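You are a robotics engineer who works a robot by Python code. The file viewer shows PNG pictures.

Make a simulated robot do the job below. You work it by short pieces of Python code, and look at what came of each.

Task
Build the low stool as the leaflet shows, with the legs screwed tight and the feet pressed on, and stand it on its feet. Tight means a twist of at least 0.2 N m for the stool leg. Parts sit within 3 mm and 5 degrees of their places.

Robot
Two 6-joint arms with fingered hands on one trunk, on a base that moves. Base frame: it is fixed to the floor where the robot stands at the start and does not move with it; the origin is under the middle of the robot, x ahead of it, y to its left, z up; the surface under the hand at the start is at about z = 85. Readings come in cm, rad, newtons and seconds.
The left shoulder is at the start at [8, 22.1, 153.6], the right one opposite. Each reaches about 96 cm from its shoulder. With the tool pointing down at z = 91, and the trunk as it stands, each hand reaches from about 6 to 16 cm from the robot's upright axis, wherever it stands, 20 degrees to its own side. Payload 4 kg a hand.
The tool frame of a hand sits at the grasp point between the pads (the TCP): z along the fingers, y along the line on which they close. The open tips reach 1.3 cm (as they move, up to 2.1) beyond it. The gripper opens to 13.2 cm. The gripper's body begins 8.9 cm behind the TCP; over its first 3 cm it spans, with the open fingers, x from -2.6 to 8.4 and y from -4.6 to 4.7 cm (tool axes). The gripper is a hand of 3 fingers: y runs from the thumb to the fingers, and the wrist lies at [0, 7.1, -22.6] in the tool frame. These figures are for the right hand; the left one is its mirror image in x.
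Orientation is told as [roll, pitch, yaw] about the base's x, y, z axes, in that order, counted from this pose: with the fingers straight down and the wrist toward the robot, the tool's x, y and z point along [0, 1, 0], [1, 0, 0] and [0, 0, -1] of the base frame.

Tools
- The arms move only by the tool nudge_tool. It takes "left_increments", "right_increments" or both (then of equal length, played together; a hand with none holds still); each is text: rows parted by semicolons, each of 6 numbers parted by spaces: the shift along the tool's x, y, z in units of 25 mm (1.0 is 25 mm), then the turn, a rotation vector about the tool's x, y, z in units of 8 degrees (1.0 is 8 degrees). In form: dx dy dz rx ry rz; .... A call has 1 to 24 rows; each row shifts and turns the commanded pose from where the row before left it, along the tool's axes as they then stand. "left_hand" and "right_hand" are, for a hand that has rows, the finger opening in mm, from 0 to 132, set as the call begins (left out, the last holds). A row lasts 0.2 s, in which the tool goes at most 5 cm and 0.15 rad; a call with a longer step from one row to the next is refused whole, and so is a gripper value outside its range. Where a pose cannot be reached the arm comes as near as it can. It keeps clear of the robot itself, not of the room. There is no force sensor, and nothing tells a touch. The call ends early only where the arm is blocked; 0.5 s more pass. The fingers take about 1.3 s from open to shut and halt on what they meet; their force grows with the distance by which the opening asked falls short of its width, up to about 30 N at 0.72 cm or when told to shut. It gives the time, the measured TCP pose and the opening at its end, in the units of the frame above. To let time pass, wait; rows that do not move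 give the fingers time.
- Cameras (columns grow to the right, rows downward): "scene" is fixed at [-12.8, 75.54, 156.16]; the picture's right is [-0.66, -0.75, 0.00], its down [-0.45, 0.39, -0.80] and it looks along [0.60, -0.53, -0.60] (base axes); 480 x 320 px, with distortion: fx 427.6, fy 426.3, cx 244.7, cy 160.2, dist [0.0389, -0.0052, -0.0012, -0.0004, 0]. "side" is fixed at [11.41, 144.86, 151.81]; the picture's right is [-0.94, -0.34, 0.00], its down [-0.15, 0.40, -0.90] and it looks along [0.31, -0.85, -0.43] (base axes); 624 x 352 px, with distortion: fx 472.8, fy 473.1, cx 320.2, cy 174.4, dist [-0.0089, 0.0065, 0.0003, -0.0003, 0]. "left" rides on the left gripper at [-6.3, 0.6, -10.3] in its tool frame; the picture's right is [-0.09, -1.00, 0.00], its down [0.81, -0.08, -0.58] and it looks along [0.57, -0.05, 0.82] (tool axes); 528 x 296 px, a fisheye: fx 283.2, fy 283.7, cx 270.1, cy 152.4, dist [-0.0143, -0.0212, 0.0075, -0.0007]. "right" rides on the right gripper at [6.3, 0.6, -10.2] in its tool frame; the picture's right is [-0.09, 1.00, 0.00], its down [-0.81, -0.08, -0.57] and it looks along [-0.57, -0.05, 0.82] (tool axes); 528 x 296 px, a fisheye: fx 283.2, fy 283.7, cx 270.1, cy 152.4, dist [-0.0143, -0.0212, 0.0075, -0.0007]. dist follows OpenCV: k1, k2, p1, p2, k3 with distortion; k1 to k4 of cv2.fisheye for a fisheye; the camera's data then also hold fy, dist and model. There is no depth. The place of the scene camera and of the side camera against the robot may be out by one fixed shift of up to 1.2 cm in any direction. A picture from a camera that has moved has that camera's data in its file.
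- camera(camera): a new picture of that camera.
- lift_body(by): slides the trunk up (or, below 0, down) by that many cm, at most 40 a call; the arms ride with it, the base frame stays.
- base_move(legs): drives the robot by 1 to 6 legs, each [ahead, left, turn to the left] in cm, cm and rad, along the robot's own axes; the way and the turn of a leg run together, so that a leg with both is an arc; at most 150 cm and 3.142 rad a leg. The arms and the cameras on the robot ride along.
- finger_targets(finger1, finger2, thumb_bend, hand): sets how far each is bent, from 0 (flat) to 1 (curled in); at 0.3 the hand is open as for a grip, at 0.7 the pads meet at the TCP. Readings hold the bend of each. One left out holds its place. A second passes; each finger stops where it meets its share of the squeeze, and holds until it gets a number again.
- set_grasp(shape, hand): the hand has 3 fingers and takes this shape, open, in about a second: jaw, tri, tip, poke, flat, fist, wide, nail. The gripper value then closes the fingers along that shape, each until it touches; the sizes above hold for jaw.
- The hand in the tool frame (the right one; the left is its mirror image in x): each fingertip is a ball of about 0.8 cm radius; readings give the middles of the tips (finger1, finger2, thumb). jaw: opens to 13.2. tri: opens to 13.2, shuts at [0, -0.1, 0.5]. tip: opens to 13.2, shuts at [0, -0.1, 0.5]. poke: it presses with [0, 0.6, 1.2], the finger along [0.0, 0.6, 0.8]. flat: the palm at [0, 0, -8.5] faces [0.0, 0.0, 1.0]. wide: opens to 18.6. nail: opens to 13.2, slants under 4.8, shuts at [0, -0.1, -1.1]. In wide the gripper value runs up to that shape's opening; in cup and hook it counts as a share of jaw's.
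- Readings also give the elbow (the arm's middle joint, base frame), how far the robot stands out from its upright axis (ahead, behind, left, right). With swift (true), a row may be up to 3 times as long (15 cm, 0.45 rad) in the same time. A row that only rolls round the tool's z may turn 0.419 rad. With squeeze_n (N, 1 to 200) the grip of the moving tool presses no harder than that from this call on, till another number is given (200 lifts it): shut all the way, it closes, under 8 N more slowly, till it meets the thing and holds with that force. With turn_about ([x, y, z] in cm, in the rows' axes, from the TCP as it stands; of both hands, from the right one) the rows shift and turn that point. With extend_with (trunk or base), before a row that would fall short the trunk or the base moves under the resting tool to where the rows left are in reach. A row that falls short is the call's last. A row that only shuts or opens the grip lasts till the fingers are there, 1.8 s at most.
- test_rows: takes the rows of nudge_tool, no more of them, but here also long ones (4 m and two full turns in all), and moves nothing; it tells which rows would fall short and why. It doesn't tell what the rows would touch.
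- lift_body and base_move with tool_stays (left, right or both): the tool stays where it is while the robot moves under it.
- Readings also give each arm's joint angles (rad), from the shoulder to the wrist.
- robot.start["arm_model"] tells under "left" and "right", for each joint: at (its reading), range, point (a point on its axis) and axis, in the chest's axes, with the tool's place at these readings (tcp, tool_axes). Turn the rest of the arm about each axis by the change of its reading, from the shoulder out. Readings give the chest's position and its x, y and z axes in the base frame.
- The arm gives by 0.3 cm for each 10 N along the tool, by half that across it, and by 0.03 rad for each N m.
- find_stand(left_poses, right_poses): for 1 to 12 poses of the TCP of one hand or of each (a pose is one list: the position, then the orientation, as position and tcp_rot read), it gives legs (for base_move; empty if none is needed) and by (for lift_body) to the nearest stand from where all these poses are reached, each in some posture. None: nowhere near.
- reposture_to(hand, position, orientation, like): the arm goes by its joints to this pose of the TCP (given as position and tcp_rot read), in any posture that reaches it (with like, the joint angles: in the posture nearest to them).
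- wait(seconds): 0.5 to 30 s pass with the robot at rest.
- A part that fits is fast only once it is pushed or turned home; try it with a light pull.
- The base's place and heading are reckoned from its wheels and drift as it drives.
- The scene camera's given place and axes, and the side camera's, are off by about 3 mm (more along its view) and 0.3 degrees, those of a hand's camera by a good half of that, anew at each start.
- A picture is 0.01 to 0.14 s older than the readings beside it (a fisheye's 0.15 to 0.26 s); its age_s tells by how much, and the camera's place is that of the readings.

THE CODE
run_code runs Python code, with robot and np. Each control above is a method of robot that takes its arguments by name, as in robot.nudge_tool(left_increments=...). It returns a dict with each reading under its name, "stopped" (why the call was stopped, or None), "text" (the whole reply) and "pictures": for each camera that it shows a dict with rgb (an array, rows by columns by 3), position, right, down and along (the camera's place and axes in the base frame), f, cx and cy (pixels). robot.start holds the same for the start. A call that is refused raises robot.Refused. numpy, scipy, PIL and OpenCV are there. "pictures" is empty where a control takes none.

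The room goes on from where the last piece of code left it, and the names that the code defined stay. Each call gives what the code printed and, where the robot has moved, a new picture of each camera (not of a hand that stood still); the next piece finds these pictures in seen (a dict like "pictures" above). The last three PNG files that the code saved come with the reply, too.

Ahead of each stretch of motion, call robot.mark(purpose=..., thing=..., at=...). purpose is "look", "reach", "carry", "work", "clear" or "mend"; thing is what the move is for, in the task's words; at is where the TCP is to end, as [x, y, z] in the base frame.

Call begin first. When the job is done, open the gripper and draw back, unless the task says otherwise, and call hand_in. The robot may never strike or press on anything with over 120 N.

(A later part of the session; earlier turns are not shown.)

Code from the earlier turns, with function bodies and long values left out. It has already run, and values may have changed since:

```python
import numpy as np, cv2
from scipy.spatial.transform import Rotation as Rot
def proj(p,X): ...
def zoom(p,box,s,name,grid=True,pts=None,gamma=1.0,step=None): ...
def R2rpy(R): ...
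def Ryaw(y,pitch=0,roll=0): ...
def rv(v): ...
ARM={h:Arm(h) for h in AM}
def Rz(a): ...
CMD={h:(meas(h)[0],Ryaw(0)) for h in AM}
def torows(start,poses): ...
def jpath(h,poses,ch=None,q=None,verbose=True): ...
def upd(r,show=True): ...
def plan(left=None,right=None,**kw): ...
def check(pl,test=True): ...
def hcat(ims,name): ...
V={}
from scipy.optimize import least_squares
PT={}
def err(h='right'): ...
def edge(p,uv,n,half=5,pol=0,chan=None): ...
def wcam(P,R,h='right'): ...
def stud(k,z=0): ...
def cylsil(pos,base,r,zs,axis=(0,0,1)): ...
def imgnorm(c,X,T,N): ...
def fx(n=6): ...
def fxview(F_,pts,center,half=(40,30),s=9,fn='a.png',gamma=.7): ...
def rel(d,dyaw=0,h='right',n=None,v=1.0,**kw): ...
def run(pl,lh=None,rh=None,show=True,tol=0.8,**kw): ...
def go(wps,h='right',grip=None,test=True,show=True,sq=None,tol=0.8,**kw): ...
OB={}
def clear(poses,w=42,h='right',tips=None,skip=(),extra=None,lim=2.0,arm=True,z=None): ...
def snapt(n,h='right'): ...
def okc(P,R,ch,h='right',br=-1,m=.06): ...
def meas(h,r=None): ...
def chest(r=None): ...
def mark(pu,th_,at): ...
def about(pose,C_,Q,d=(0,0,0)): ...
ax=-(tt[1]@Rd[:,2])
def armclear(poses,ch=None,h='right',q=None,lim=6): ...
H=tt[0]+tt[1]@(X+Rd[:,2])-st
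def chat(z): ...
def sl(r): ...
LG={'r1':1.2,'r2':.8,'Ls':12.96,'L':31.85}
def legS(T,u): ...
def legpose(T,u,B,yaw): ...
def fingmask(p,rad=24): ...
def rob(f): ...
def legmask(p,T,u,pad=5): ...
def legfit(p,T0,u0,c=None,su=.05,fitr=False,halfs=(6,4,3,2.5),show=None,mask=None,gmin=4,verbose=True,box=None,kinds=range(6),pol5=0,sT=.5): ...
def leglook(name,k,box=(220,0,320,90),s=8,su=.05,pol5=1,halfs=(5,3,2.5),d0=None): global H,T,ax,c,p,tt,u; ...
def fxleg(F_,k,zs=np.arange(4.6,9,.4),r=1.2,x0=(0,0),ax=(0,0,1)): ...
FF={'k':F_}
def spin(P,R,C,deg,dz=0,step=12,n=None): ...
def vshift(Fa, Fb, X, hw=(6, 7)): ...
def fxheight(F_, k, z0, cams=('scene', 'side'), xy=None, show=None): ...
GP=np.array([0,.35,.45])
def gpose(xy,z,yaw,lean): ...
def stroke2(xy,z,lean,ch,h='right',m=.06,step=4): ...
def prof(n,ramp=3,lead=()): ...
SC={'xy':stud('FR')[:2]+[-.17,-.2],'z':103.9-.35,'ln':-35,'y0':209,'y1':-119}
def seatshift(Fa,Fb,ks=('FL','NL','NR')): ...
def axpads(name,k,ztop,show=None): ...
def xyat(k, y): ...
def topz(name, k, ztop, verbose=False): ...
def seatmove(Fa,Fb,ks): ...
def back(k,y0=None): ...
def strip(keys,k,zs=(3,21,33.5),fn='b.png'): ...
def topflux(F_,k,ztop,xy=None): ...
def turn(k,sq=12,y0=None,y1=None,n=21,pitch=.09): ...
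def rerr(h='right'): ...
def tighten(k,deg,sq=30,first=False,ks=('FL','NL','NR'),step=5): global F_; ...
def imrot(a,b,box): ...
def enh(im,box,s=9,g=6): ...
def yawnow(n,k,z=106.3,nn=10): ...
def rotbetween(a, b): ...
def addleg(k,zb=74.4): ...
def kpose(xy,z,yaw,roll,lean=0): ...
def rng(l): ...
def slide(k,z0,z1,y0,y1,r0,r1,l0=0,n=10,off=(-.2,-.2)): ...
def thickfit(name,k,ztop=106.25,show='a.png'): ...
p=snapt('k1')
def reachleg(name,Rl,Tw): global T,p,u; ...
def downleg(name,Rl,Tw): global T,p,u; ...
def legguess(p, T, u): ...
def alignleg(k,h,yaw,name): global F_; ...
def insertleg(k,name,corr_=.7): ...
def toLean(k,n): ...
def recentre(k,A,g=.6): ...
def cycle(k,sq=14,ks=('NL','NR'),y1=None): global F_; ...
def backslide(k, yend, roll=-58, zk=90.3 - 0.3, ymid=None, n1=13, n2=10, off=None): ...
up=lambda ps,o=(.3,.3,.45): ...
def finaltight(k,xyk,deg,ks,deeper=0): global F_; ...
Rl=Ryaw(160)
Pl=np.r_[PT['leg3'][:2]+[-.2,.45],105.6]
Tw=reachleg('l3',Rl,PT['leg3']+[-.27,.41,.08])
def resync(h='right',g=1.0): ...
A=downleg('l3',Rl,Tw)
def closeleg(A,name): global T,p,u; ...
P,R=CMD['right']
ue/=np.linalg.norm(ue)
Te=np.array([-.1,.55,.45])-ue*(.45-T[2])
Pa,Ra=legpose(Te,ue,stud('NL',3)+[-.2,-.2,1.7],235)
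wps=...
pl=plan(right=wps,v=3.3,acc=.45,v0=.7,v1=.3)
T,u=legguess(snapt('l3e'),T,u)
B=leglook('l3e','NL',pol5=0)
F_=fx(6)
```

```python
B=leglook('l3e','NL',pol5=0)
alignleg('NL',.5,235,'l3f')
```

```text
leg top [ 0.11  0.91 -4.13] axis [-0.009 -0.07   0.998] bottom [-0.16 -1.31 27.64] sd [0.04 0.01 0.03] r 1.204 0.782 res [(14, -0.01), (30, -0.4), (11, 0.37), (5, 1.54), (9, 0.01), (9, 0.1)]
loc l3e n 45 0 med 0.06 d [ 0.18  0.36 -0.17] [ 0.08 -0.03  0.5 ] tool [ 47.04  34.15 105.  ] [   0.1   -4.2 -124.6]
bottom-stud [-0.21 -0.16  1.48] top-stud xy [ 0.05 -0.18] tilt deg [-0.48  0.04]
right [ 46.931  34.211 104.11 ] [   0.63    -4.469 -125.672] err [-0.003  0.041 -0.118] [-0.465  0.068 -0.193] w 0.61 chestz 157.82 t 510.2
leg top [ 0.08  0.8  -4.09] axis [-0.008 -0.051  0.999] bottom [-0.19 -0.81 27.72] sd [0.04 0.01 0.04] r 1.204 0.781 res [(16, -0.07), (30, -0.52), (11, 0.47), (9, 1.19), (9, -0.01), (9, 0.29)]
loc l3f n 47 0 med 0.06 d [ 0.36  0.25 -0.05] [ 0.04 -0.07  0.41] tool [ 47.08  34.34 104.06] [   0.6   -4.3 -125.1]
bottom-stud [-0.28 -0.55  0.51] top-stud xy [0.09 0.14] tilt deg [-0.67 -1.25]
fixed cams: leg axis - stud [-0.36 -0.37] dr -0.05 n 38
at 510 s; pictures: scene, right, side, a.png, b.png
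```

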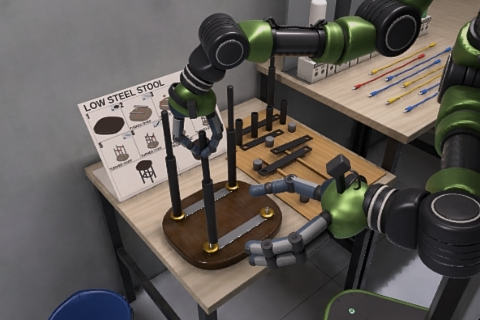

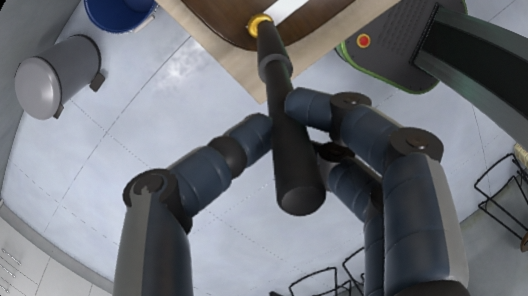

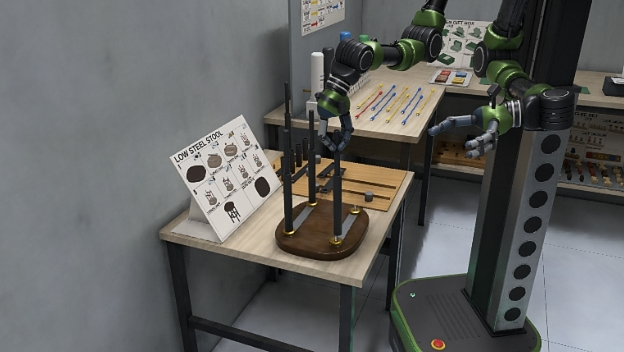

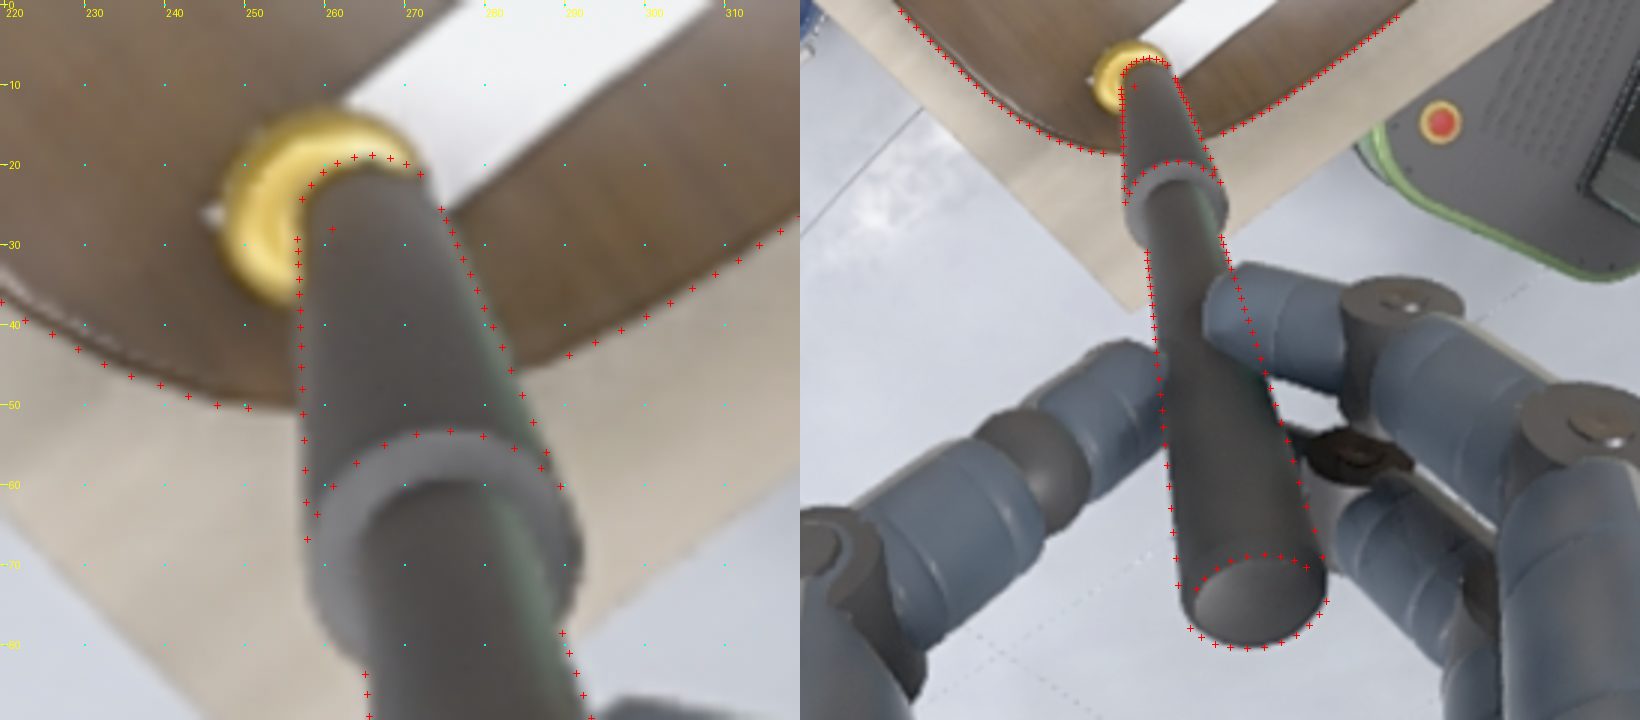

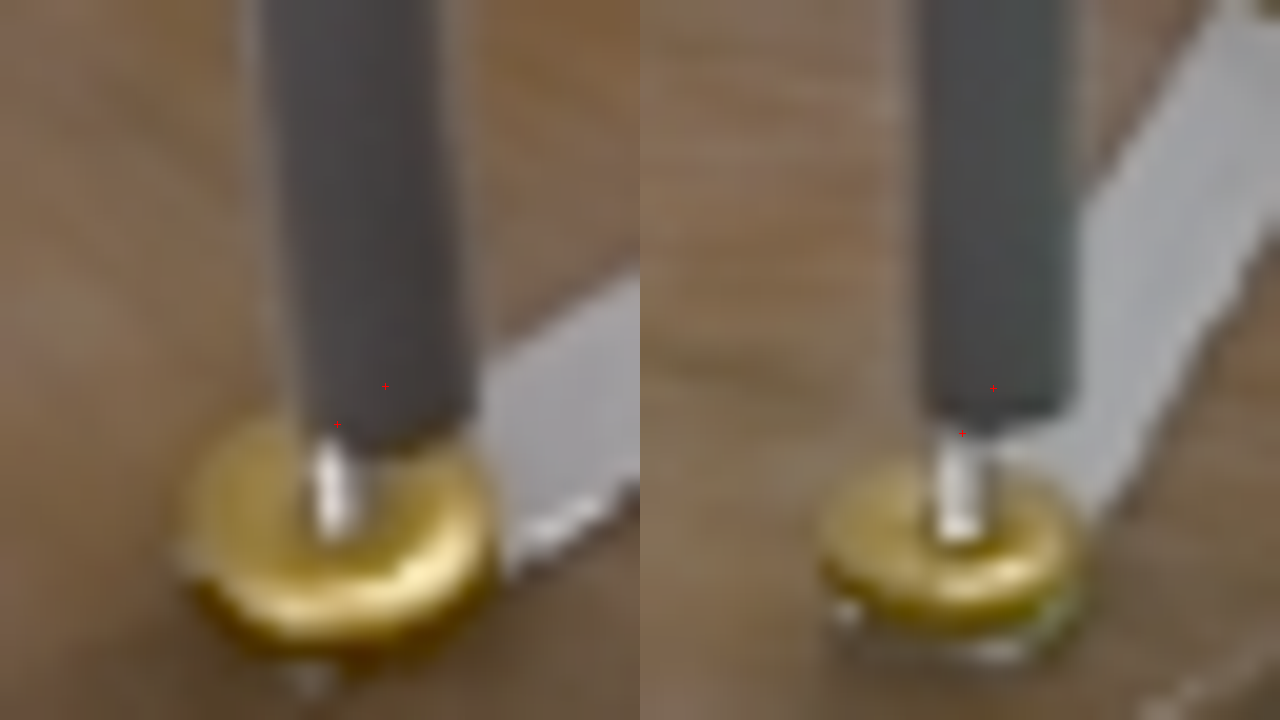

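```python
upd(robot.wait(seconds=1.2),False)
B=leglook('l3g','NL');F_=fx(6);fxleg(F_,'NL',zs=np.arange(4.2,7,.3))
upd(robot.wait(seconds=0.5),False)
B=leglook('l3h','NL');F_=fx(6);fxleg(F_,'NL',zs=np.arange(4.2,7,.3))
```

```text
leg top [ 0.05  0.82 -4.08] axis [-0.001 -0.054  0.999] bottom [ 0.01 -0.9  27.72] sd [0.04 0.01 0.04] r 1.204 0.782 res [(16, -0.05), (30, -0.32), (11, 0.35), (8, 1.24), (9, 0.02), (9, 0.43)]
loc l3g n 44 0 med 0.06 d [ 0.35  0.25 -0.13] [ 0.06 -0.06  0.38] tool [ 47.08  34.34 103.98] [   0.6   -4.3 -125.1]
bottom-stud [-0.08 -0.56  0.42] top-stud xy [0.06 0.14] tilt deg [-0.25 -1.26]
fixed cams: leg axis - stud [-0.07 -0.51] dr -0.07 n 40
leg top [ 0.07  0.81 -4.1 ] axis [-0.004 -0.053  0.999] bottom [-0.04 -0.88 27.71] sd [0.04 0.01 0.04] r 1.204 0.781 res [(16, -0.05), (30, -0.45), (11, 0.42), (9, 1.29), (9, -0.0), (9, 0.32)]
loc l3h n 44 0 med 0.06 d [ 0.36  0.25 -0.12] [ 0.05 -0.06  0.37] tool [ 47.08  34.34 103.99] [   0.6   -4.3 -125.2]
bottom-stud [-0.12 -0.54  0.45] top-stud xy [0.08 0.13] tilt deg [-0.38 -1.22]
fixed cams: leg axis - stud [-0.09 -0.51] dr -0.07 n 40
at 512 s; pictures: scene, side, a.png
```

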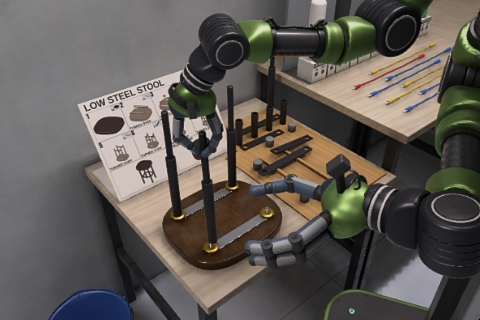

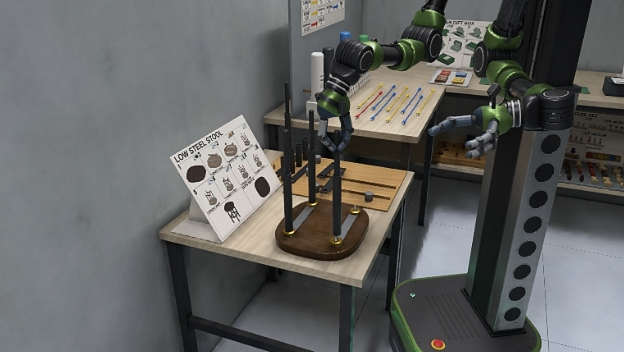

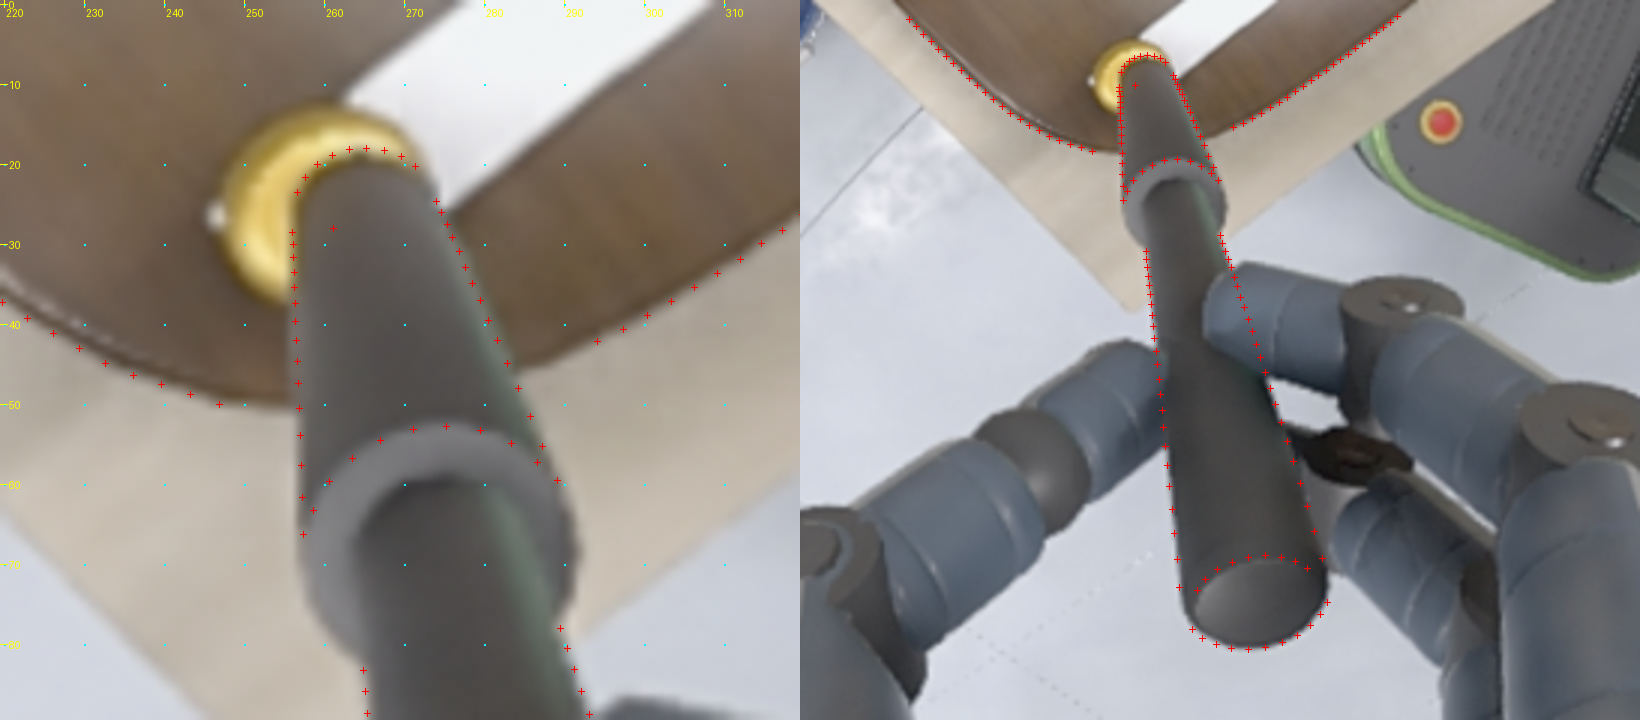

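```python
rel([.1,.52,-.1],v=.15)
B=leglook('l3i','NL');F_=fx(6);fxleg(F_,'NL',zs=np.arange(4.2,7,.3))
```

```text
right [ 47.     34.671 104.   ] [   0.516   -4.412 -125.672] err [-0.034 -0.019 -0.128] [-0.352  0.127 -0.202] w 0.59 chestz 157.82 t 512.9
leg top [ 0.08  0.81 -4.13] axis [-0.002 -0.053  0.999] bottom [ 0.02 -0.88 27.67] sd [0.04 0.01 0.03] r 1.204 0.781 res [(16, 0.02), (30, -0.58), (11, 0.59), (9, 1.33), (9, 0.02), (9, 0.1)]
loc l3i n 45 0 med 0.05 d [ 0.24  0.2  -0.14] [ 0.05 -0.04  0.36] tool [ 47.18  34.71 103.93] [   0.6   -4.3 -125.2]
bottom-stud [-0.01 -0.24  0.42] top-stud xy [0.19 0.51] tilt deg [-0.36 -1.34]
fixed cams: leg axis - stud [-0.02 -0.16] dr -0.10 n 40
at 513 s; pictures: scene, right, side, a.png
```

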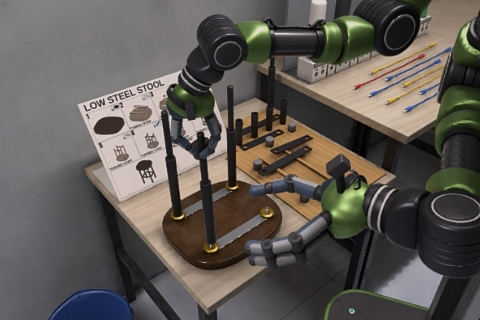

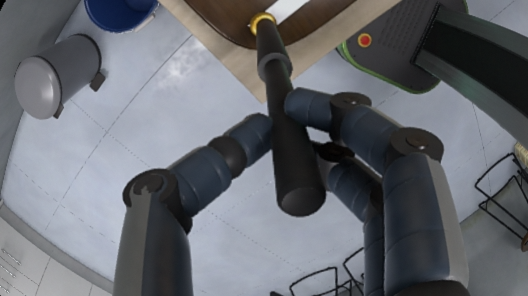

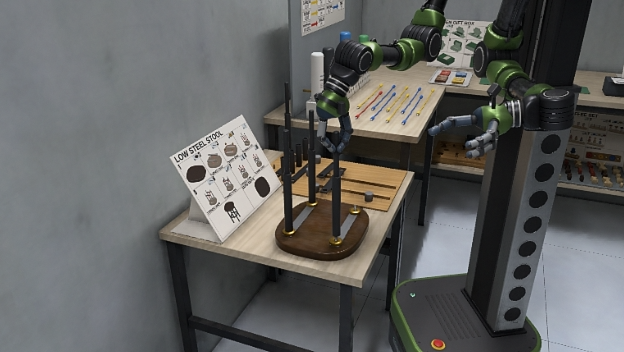

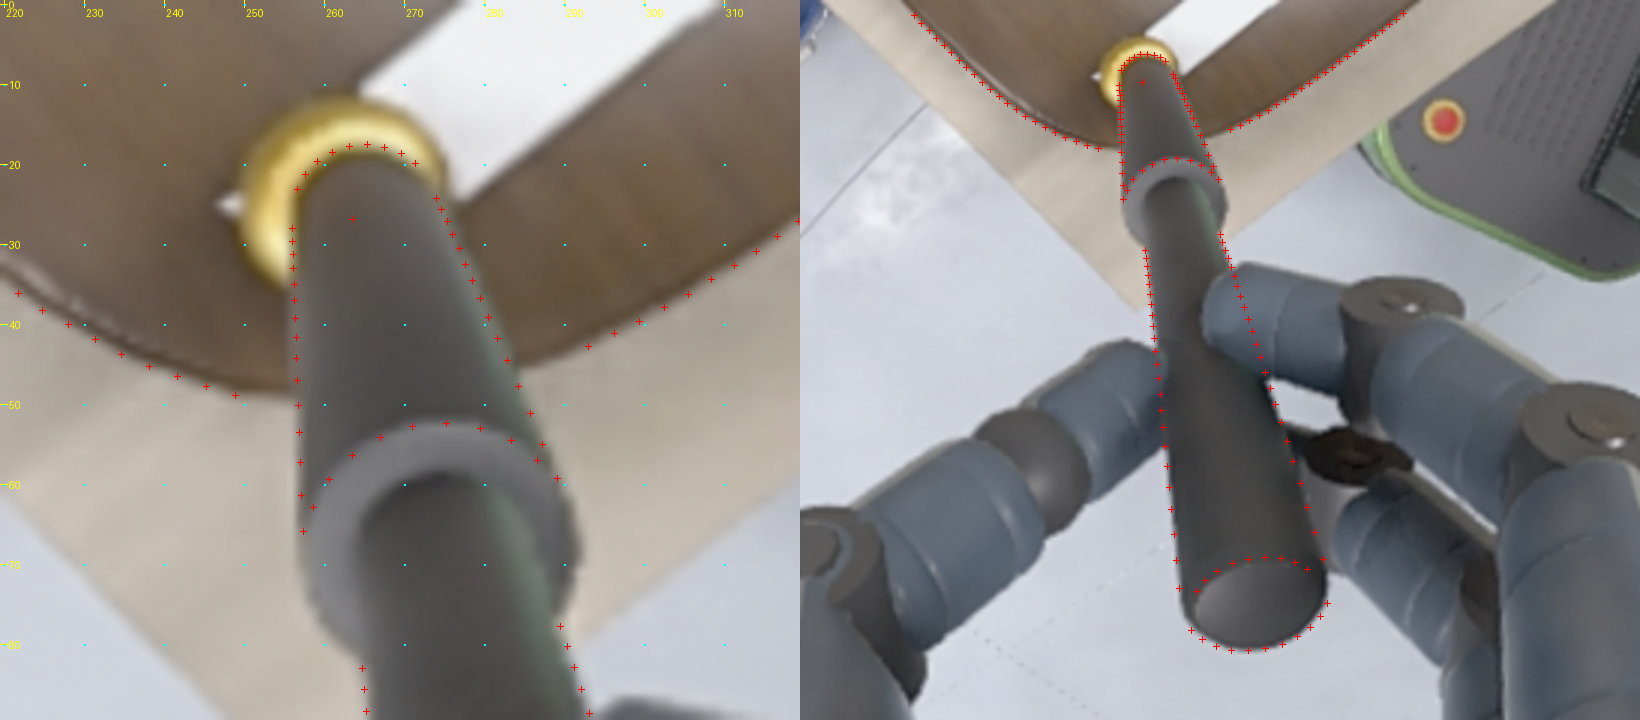

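```python
def insertleg(k,name,corr_=.75):
    e0=err()[2];P,R=CMD['right'];d=-H*[1,1,0]*corr_;h=H[2]
    go([(P+d+[0,0,-h+.25],R,.05),(P+d+[0,0,-h-.5],R)],v=.2,v0=.2,v1=.2,tol=1.5)
    print('z error grew by %.2f'%(err()[2]-e0))
    B=leglook(name,k)
    if H[2]<-.28:
        P,R=CMD['right'];Bc=P+R@(T+u*LG['L']);v=np.cross(ax,[0,0,-1.])
        go([about((P,R),Bc,rv(v),(0,0,-(.8+H[2])-.3))],v=.25,v0=.25,v1=.2,tol=1.5);print('z error grew by %.2f'%(err()[2]-e0))
        B=leglook(name,k)
    return B
B=insertleg('NL','l3j')
P,R=CMD['right'];Cax=P+R@(T+u*4.5)
sp=spin(P,R,Cax,-150,step=10);qs=jpath('right',sp,verbose=False)[0];print([(round(np.degrees(R2rpy(s_[1]))[2]),round(float(ARM['right'].margin(q)),2),round(float(q[3]),2)) for s_,q in zip(sp,qs)])
for z in (102.6,103.2):print(z,[(ln,stroke2(stud('NL'),z,ln,chest())) for ln in (-24,-26,-28,-30)])
```

```text
right [ 46.969  34.951 103.04 ] [   0.516   -4.469 -125.672] err [-0.069  0.08  -0.166] [-0.399  0.161 -0.202] w 0.59 chestz 157.82 t 514.5
z error grew by -0.04
leg top [ 0.1   0.8  -4.14] axis [-0.003 -0.052  0.999] bottom [-0.01 -0.85 27.67] sd [0.04 0.01 0.03] r 1.204 0.781 res [(16, 0.03), (30, -0.69), (11, 0.61), (9, 1.38), (9, -0.01), (9, 0.11)]
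loc l3j n 46 0 med 0.04 d [ 0.29  0.21 -0.14] [ 0.05 -0.05  0.4 ] tool [ 47.19  34.96 103.04] [   0.6   -4.3 -125.2]
bottom-stud [-0.03  0.01 -0.46] top-stud xy [0.22 0.76] tilt deg [-0.45 -1.34]
right [ 46.771  34.23  102.69 ] [   0.172   -3.094 -125.557] err [-0.053  0.008  0.101] [-0.423  0.087 -0.11 ] w 0.62 chestz 157.78 t 515.7
z error grew by 0.23
leg top [ 0.09  0.83 -4.14] axis [-0.004 -0.052  0.999] bottom [-0.03 -0.83 27.66] sd [0.04 0.01 0.03] r 1.203 0.780 res [(16, 0.02), (30, -0.63), (11, 0.55), (9, 1.27), (9, -0.02), (9, 0.07)]
loc l3j n 45 0 med 0.06 d [ 0.35  0.14 -0.15] [ 0.03 -0.06  0.77] tool [ 47.    34.27 102.61] [   0.2   -3.  -124.9]
bottom-stud [-0.03 -0.06 -0.91] top-stud xy [-0.02 -0.05] tilt deg [-0.01 -0.03]
[(-135, 0.39, 1.25), (-145, 0.58, 1.23), (-155, 0.77, 1.19), (-165, 0.69, 1.15), (-175, 0.6, 1.11), (175, 0.52, 1.06), (165, 0.43, 1.0), (155, 0.34, 0.94), (145, 0.27, 0.87), (135, 0.19, 0.81), (125, 0.13, 0.74), (115, 0.09, 0.67), (105, 0.05, 0.6), (95, 0.03, 0.54), (85, 0.02, 0.49)]
102.6 [(-24, (237, 85, np.float64(0.07), np.float64(0.77))), (-26, (237, -99, np.float64(0.07), np.float64(0.69))), (-28, (237, -99, np.float64(0.1), np.float64(0.58))), (-30, (237, -99, np.float64(0.12), np.float64(0.43)))]
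103.2 [(-24, (237, 93, np.float64(0.07), np.float64(0.8))), (-26, (237, 81, np.float64(0.06), np.float64(0.72))), (-28, (237, -99, np.float64(0.08), np.float64(0.62))), (-30, (237, -99, np.float64(0.11), np.float64(0.49)))]
at 516 s; pictures: scene, right, side, a.png
```

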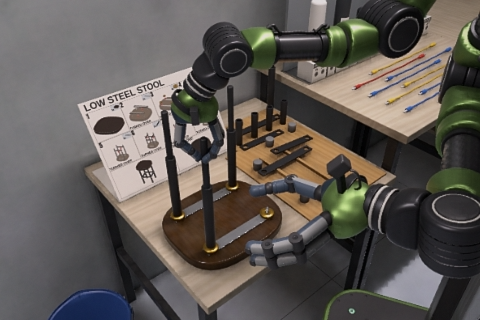

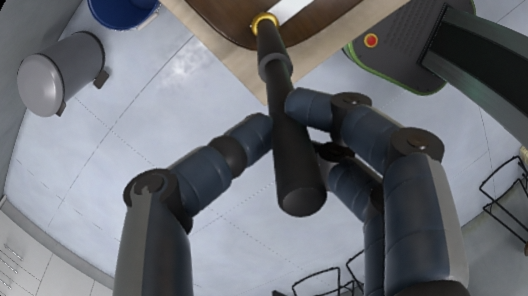

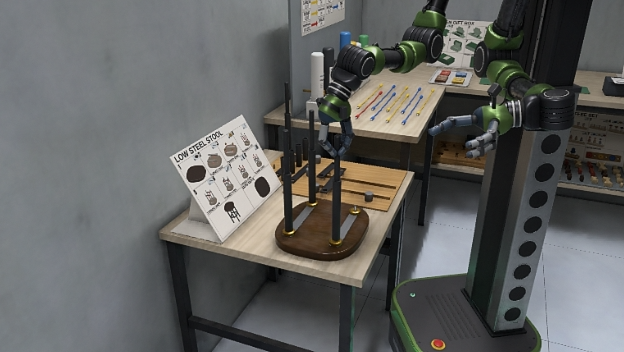

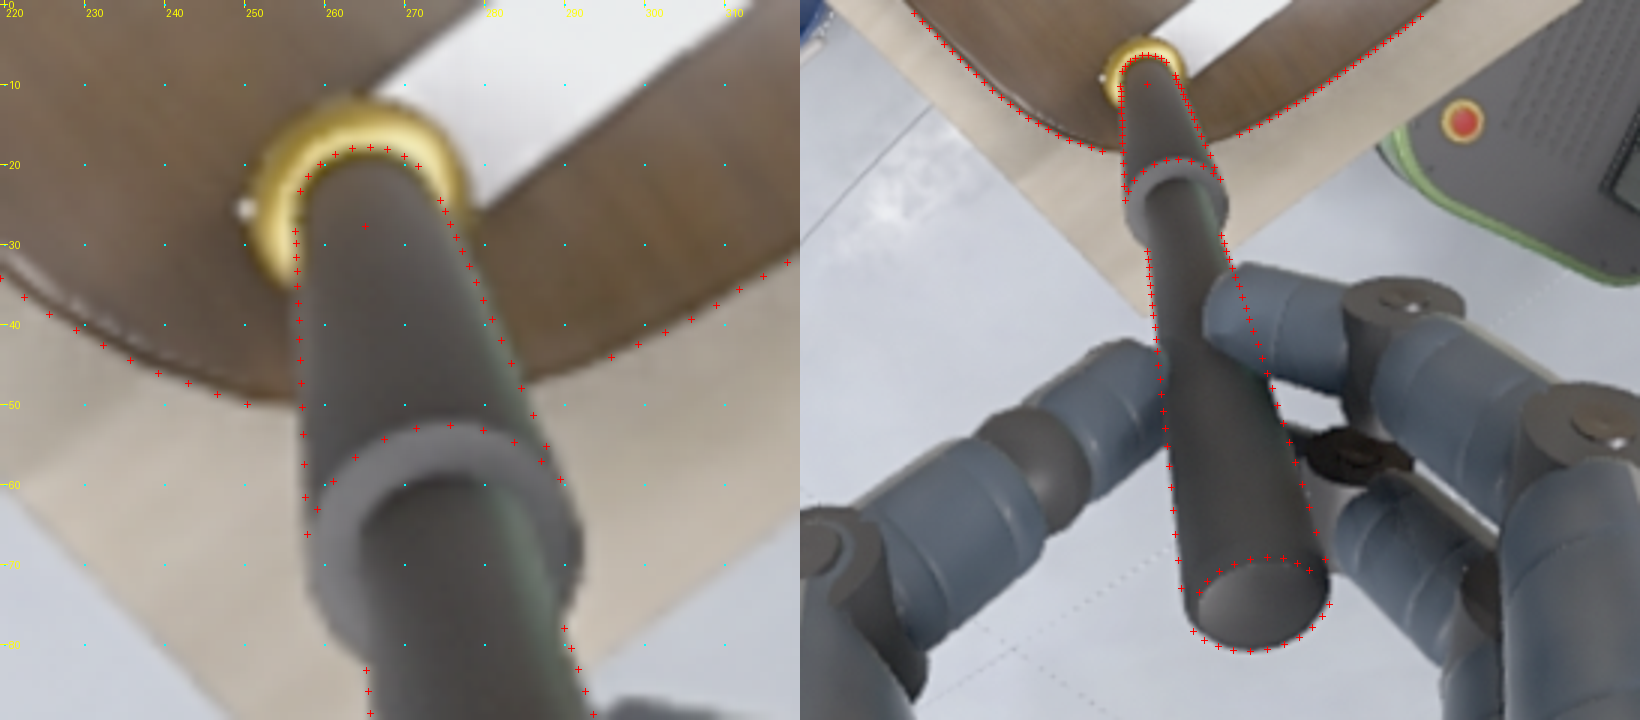

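```python
def firststroke(k,deg):
    global F_
    P,R=CMD['right'];Cax=P+R@(T+u*4.5)
    sp=[about((P,R),Cax,Rz(-deg*s),(0,0,-.22*min(1,3*s))) for s in prof(int(np.ceil(deg/12))+2,2)]
    run({'right':sp},tol=1.5,swift=True);return (Cax-stud(k))[:2]
mark('work','third leg, screwed on',P)
off=firststroke('NL',118);print(off)
addleg('NL',75.0)
SC.update(z=103.2,ln=-28.5,y0=236,y1=-98,top=106.75,n=0,deg=118,off=off,amp=np.array([0.,0.]))
P,R=CMD['right'];path=[(P+[0,0,.25],R),(P+[0,0,.45],R)]+[(a+[0,0,.4*max(0,1-i/3)],b) for i,(a,b) in enumerate(toLean('NL',9))]
up=lambda ps,o=(.25,.2,0):[(a+o,b) for a,b in ps]
q1=jpath('right',path)[0][-1];clear(up(path),w=42,lim=4)
st_=[gpose(xyat('NL',0),SC['z'],SC['y0']+(SC['y1']-SC['y0'])*s,SC['ln']) for s in prof(21,2,(.04,.15))]
qs,mm,mj,bad=jpath('right',st_,q=q1);clear(up(st_),w=42,lim=7);armclear(st_,q=q1,lim=10)
t_=robot.test_rows(right_increments=torows(CMD['right'],path[4::3]+st_[1:]))['text'];print(t_[:300]);assert 'every row' in t_
run({'right':path},rh=42,swift=True,tol=1.5);SC['y']=SC['y0']
A=axpads('l3k','NL',106.8);recentre('NL',A,.8);topz('l3k','NL',106.8);F_=fx(8);FF['l3k']=F_;print(topflux(F_,'NL',106.7))
```

```text
right [ 46.944  33.251 102.54 ] [  0.115  -2.464 116.403] err [0.082 0.081 0.171] [-0.263  0.    -0.154] w 0.63 chestz 157.77 t 518.8
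[-0.207 -0.092]
right n 11 min margin 0.08 maxstep 0.30 bad [] qend [-0.67   0.819  0.     0.615 -0.041 -1.239 -2.924]
clear: [('TNL', (0.84, 10, (1.2, 3.0, 0.5)))]
right n 21 min margin 0.08 maxstep 0.39 bad [] qend [-0.707  0.818  0.     0.616  0.046 -1.239  2.921]
clear: [('TNL', (0.84, 20, (-1.2, 3.0, 0.5))), ('TFL', (5.54, 5, (0.0, -4.3, -6.8)))]
 arm: [('TNL', (9.2, 0))]
every row is in reach
right fingertips at the last pose, as now bent (base frame): [[47.9, 32.5, 103.7], [45.6, 33.4, 103.5], [47.0, 34.5, 102.7]]
right [ 46.702  34.08  103.31 ] [   0.229  -28.591 -124.411] err [-0.117 -0.038 -0.118] [-0.188 -0.116 -0.302] w 4.12 chestz 157.86 t 521.4
axis at pads [0.01 0.45 0.45] depth 3.65 axis w [ 0.1 -0.1] axis in cmd frame - stud [-0.25 -0.17 30.4 ] tips [[1.25, 2.91, 0.54], [-1.19, 2.89, 0.53], [0.02, -2.96, 0.54]]
off [-0.243 -0.154]
l3k top [ -0.06   0.02 106.77] tool z 103.29 read 103.30999999999999 ax [ 0.21 -0.06]
[106.616, 107.359]
at 521 s; pictures: scene, right, side
```

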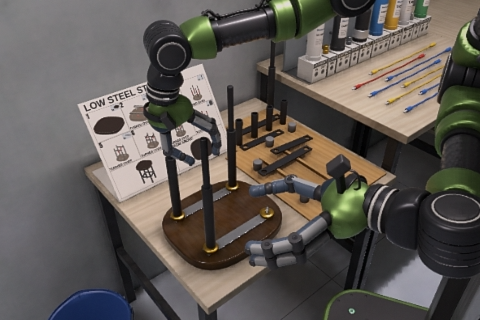

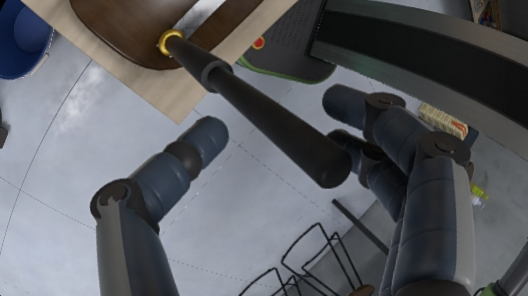

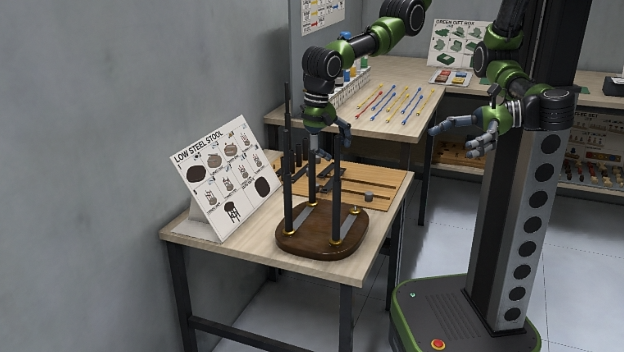

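```python
for i in range(5): cycle('NL',ks=('FL','FR'))
strip(['l3k','sc_NL_3','sc_NL_5'],'NL',zs=(2,20.5,33.3))
```

```text
turned; total 452 err [ 0.07  0.1  -0.17] [-0.11  0.27 -0.36] tips [[1.16, 1.03, 0.4], [-1.23, 1.17, 0.55], [0.07, -1.08, 0.33]] t 526.0
seat px [0.   0.01 0.   0.  ]
axis at pads [-0.02  0.43  0.45] depth 3.72 axis w [0.3 0.1] axis in cmd frame - stud [-0.3 -0.2 30.3] tips [[1.23, 2.97, 0.56], [-1.22, 2.95, 0.55], [0.08, -3.04, 0.43]]
off [-0.266 -0.173]
sc_NL_1 top [ -0.16  -0.05 106.74] tool z 103.2 read 103.22999999999999 ax [0.53 0.07]
flux [106.587, 107.349]
turned; total 786 err [ 0.11  0.03 -0.13] [-0.14  0.07 -0.14] tips [[1.22, 0.97, 0.42], [-1.18, 1.21, 0.52], [-0.01, -1.25, 0.38]] t 535.4
seat px [0.01 0.01 0.01 0.01]
axis at pads [0.   0.35 0.45] depth 4.00 axis w [0.2 0. ] axis in cmd frame - stud [-0.26 -0.17 30.16] tips [[1.22, 2.91, 0.59], [-1.19, 2.88, 0.5], [0.03, -3.03, 0.4]]
off [-0.264 -0.173]
sc_NL_2 top [ -0.06  -0.1  106.72] tool z 102.94 read 102.91999999999999 ax [0.27 0.11]
flux [106.573, 107.262]
turned; total 1120 err [ 0.23  0.02 -0.27] [-0.05  0.31 -0.28] tips [[1.26, 0.51, 0.37], [-1.23, 1.24, 0.49], [0.01, -1.15, 0.3]] t 544.7
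seat px [0.01 0.   0.01 0.01]
axis at pads [-0.04  0.39  0.45] depth 4.08 axis w [ 0.2 -0.1] axis in cmd frame - stud [-0.32 -0.18 30.09] tips [[1.21, 2.88, 0.49], [-1.14, 2.97, 0.5], [-0.06, -2.98, 0.35]]
off [-0.288 -0.176]
sc_NL_3 top [ -0.05   0.   106.53] tool z 102.66 read 102.76999999999998 ax [ 0.3  -0.05]
flux [106.562, 107.138]
turned; total 1454 err [ 0.19  0.1  -0.52] [ 0.09  0.5  -0.16] tips [[1.27, 0.73, 0.45], [-1.2, 1.17, 0.45], [-0.01, -1.2, 0.27]] t 553.9
seat px [0.01 0.   0.01 0.  ]
axis at pads [-0.09  0.36  0.45] depth 4.17 axis w [0.2 0. ] axis in cmd frame - stud [-0.37 -0.13 29.98] tips [[1.22, 2.93, 0.49], [-1.26, 2.93, 0.51], [-0.02, -2.97, 0.43]]
off [-0.32  -0.157]
sc_NL_4 top [ -0.13  -0.12 106.54] tool z 102.59 read 102.53999999999999 ax [0.39 0.13]
flux [106.566, 107.178]
turned; total 1788 err [ 0.27  0.03 -0.53] [-0.08  0.06 -0.77] tips [[1.11, 0.71, 0.45], [-1.19, 1.34, 0.46], [-0.03, -1.06, 0.33]] t 563.1
seat px [0.01 0.01 0.   0.01]
axis at pads [-0.05  0.59  0.45] depth 4.14 axis w [0.3 0. ] axis in cmd frame - stud [-0.48 -0.3  30.  ] tips [[1.17, 2.92, 0.57], [-1.23, 2.92, 0.46], [0.0, -3.02, 0.5]]
off [-0.382 -0.215]
sc_NL_5 top [ -0.08  -0.06 106.46] tool z 102.44 read 102.38999999999999 ax [0.33 0.05]
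flux [106.519, 107.111]
at 568 s; pictures: scene, right, side, b.png
```

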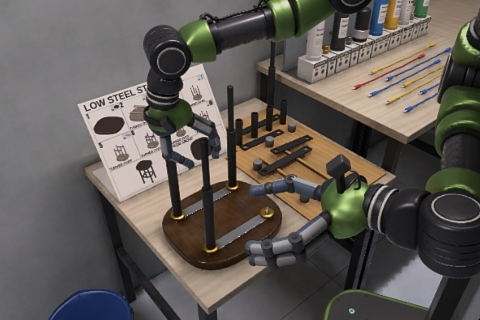

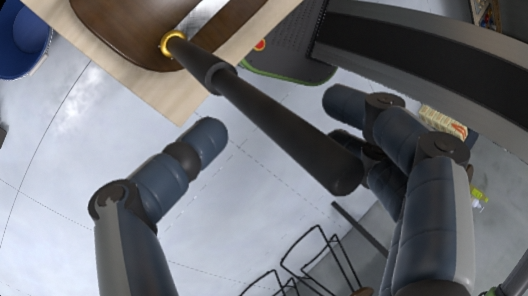

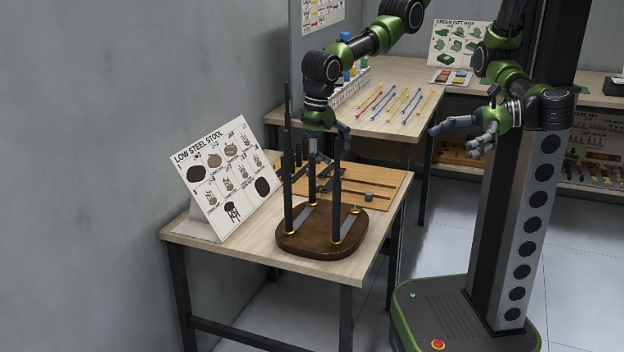

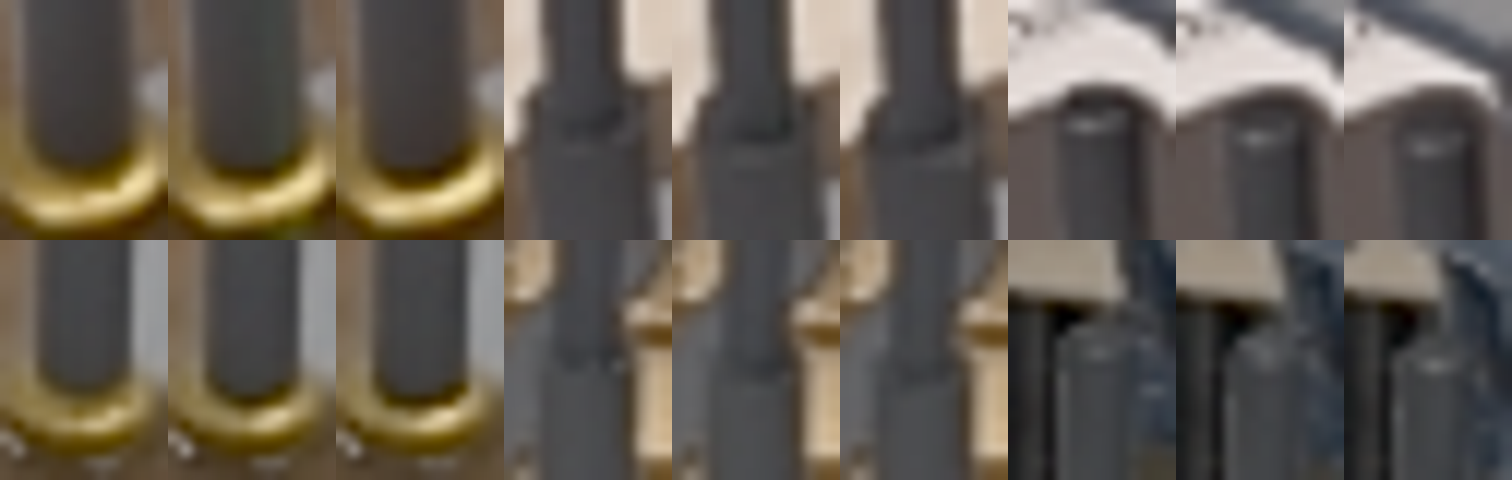

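```python
resync(g=.7);P,R=CMD['right'];g0=P+R@GP;SC['z']=g0[2]+.25;SC['off']=(P+R@np.array([-.05,.59,.45])-stud('NL'))[:2]*.7+SC['off']*.3;print(SC['z'],SC['off'],g0-stud('NL'))
SC['y0']=np.degrees(R2rpy(R))[2]%360
F0=F_;turn('NL',14,pitch=.07,y1=-97);F_=fx(4);print(seatmove(F0,F_,('FL','FR')).tolist())
OB.pop('LNL');OB.pop('TNL');addleg('NL')
for roll in (-48,-54):print([(y,round(float(q[3]),2),round(float(q[5]),2)) for y in range(200,120,-5) for q in [okc(*kpose(stud('NL')[:2],90.5,y,roll),chest())] if q is not None])
for ye,ym in ((170,140),(165,140)):
    path=backslide('NL',ye,roll=-54,zk=90.5,ymid=ym,n1=15,n2=12);qs,mm,mj,bad=jpath('right',path);print('min elbow',min(q[3] for q in qs));clear(up(path),w=46,lim=5);armclear(up(path),lim=8)
```

```text
102.58376170105257 [-0.311 -0.126] [-0.12   0.059 29.484]
turned; total 2120.7924724487175 err [ 0.07 -0.07 -0.18] [-0.06  0.77 -0.03] tips [[1.2, -0.21, 0.2], [-1.17, 1.17, 0.62], [-0.05, -1.11, 0.17]] t 572.2
[[0.23, 0.46], [0.43, 0.16], [-0.02, 0.07], [0.08, 0.05]]
[(200, 1.0, -0.17), (195, 1.03, -0.2), (190, 1.05, -0.27), (185, 1.06, -0.37), (180, 1.06, -0.47), (175, 1.06, -0.58), (170, 1.04, -0.68), (165, 1.02, -0.79), (160, 0.99, -0.89), (155, 0.95, -0.99), (150, 0.89, -1.08), (145, 0.83, -1.16), (140, 0.74, -1.24), (135, 0.64, -1.3), (130, 0.48, -1.35)]
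[(195, 0.97, -0.05), (190, 1.0, -0.16), (185, 1.01, -0.27), (180, 1.02, -0.39), (175, 1.02, -0.51), (170, 1.0, -0.62), (165, 0.98, -0.74), (160, 0.95, -0.85), (155, 0.9, -0.95), (150, 0.85, -1.05), (145, 0.77, -1.14), (140, 0.68, -1.22), (135, 0.54, -1.29)]
right n 26 min margin 0.10 maxstep 0.42 bad [] qend [-0.778  0.141  0.     1.011 -1.34  -0.631 -0.356]
min elbow 0.5927026479207922
clear: [('TNL', (0.95, 5, (-1.2, 4.5, -2.0))), ('LNL', (1.12, 23, (1.2, 3.2, 0.5)))]
 arm: [('TNL', (6.2, 19))]
right n 26 min margin 0.10 maxstep 0.42 bad [] qend [-0.82   0.159  0.     0.988 -1.327 -0.745 -0.304]
min elbow 0.5927026479207922
clear: [('TNL', (0.95, 5, (-1.2, 4.5, -2.0))), ('LNL', (1.12, 25, (0.0, -3.2, 0.4)))]
 arm: [('TNL', (6.2, 19))]
at 572 s; pictures: scene, right, side
```

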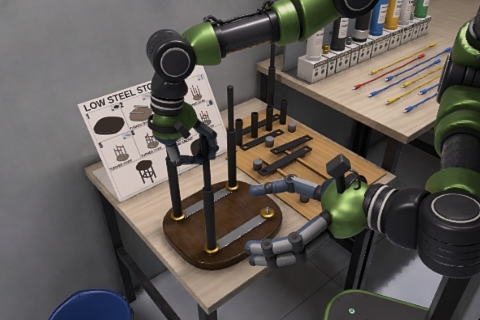

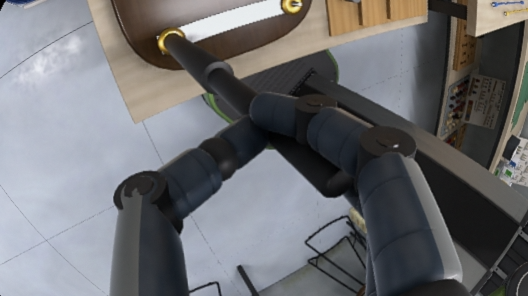

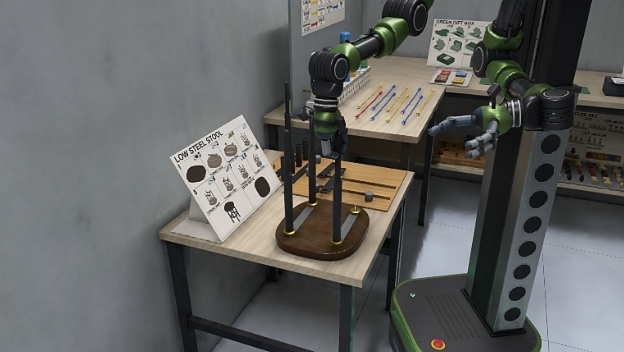

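```python
path=backslide('NL',170,roll=-54,zk=90.5,ymid=140,n1=16,n2=12)
mark('reach','third leg, thick part',path[-1][0])
run({'right':[(CMD['right'][0]+[0,0,.05],CMD['right'][1])]+path[:15]},rh=46,swift=True,tol=1.5,show=False)
A=axpads('l3m','NL',106.35);topz('l3m','NL',106.35)
run({'right':path[15:]},swift=True,tol=1.5)
xyk=thickfit('k3','NL')
```

```text
axis at pads [-0.    0.46  0.45] depth 4.02 axis w [-0.1  0.2] axis in cmd frame - stud [-0.37 -0.05 29.72] tips [[1.17, 3.1, 0.53], [-1.18, 3.09, 0.47], [0.0, -3.16, 0.42]]
l3m top [  0.08  -0.12 106.47] tool z 102.62 read 102.61999999999999 ax [-0.11  0.09]
right [46.484 33.309 90.61 ] [-53.915  -0.344 169.86 ] err [ 0.026  0.035 -0.155] [-0.023  0.353 -0.14 ] w 4.57 chestz 157.83 t 579.7
axis nearest the grip point [0.1  0.15 0.31] offset world [-0.08 -0.16 -0.  ] in cmd frame - stud [-0.39 -0.29] n 55
at 580 s; pictures: scene, right, side, a.png
```

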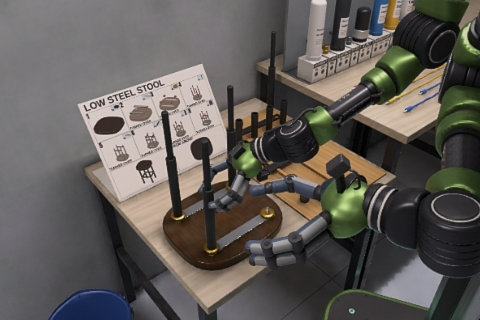

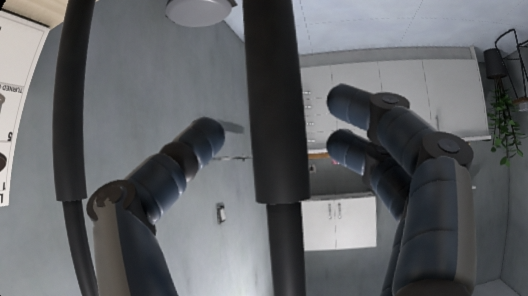

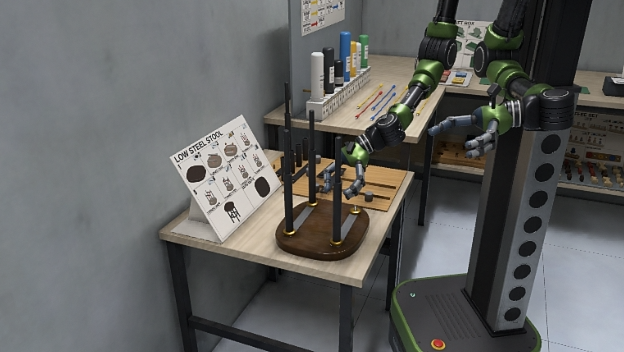

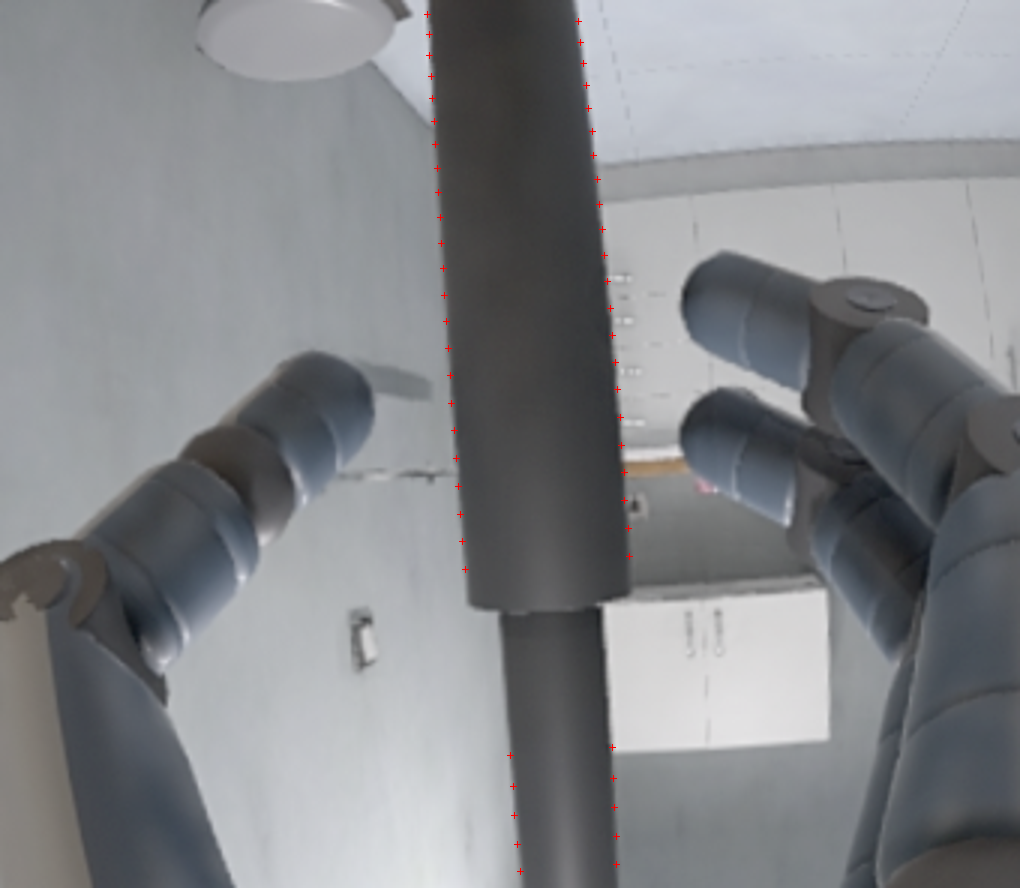

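```python
def shoulderz(name,k,xy,z0=93.3,show=None,c=None):
    p=V[name];c=c or wcam(*p['tcp'])
    C=np.r_[xy,z0];d=(c['position']-C)*[1,1,0];L=np.linalg.norm(d);d/=L;s_=np.cross([0,0,1],d)
    # centre the model on the thick part first
    X,TT,NN=cylsil(c['position'],C,1.2,np.arange(-5,-.4,.5));a,n=imgnorm(c,X,TT,NN);e=np.array([edge(p,a[i],n[i],9,1)[0] for i in range(len(a))])
    s=least_squares(lambda x:np.r_[rob(((proj(c,cylsil(c['position'],C+x[0]*s_+x[1]*d,1.2,np.arange(-5,-.4,.5))[0])-e)*n).sum(1)/.4),x[1]/.15],[0,0.]);C=C+s.x[0]*s_+s.x[1]*d
    zz=[];U=[]
    for sg in (1,-1):
        for o in (.93,1.0,1.07):
            X_=C+sg*o*s_+d*np.sqrt(1.2**2-o*o)*(1 if c['position'][2]<z0 else -1);a=proj(c,X_);dz=proj(c,X_+[0,0,.1])-a;e,g=edge(p,a,dz,9,1);zz.append(z0+.1*(e-a)@dz/(dz@dz));U.append(e)
    print(name,k,'xy',np.round(C[:2]-stud(k)[:2],2),'cam z %.2f'%c['position'][2],'shoulder',np.round(zz,2));return np.array(U)
U=np.r_[shoulderz('k3','NL',stud('NL')[:2]+[-.39,-.29]),shoulderz('k3','FL',stud('FL')[:2]+[-.3,-.3])]
shoulderz('k2','FL',stud('FL')[:2]+[-.3,-.3]);shoulderz('k0','FR',stud('FR')[:2]+[-.4,-.15]);
hcat([zoom(V['k3'],(40,175,110,225),10,None,pts=U,gamma=.7),zoom(V['k3'],(245,175,325,225),10,None,pts=U,gamma=.7)],'a.png')
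```

```text
k3 NL xy [-0.44 -0.25] cam z 91.57 shoulder [93.41 93.42 93.41 93.42 93.43 93.45]
k3 FL xy [-0.63  0.01] cam z 91.57 shoulder [93.37 93.37 93.37 93.38 93.38 93.38]
k2 FL xy [-0.37 -0.36] cam z 91.71 shoulder [93.45 93.44 93.45 93.45 93.45 93.43]
k0 FR xy [-0.5  -0.12] cam z 91.35 shoulder [93.44 93.44 93.45 93.44 93.44 93.44]
at 580 s; pictures: a.png
```

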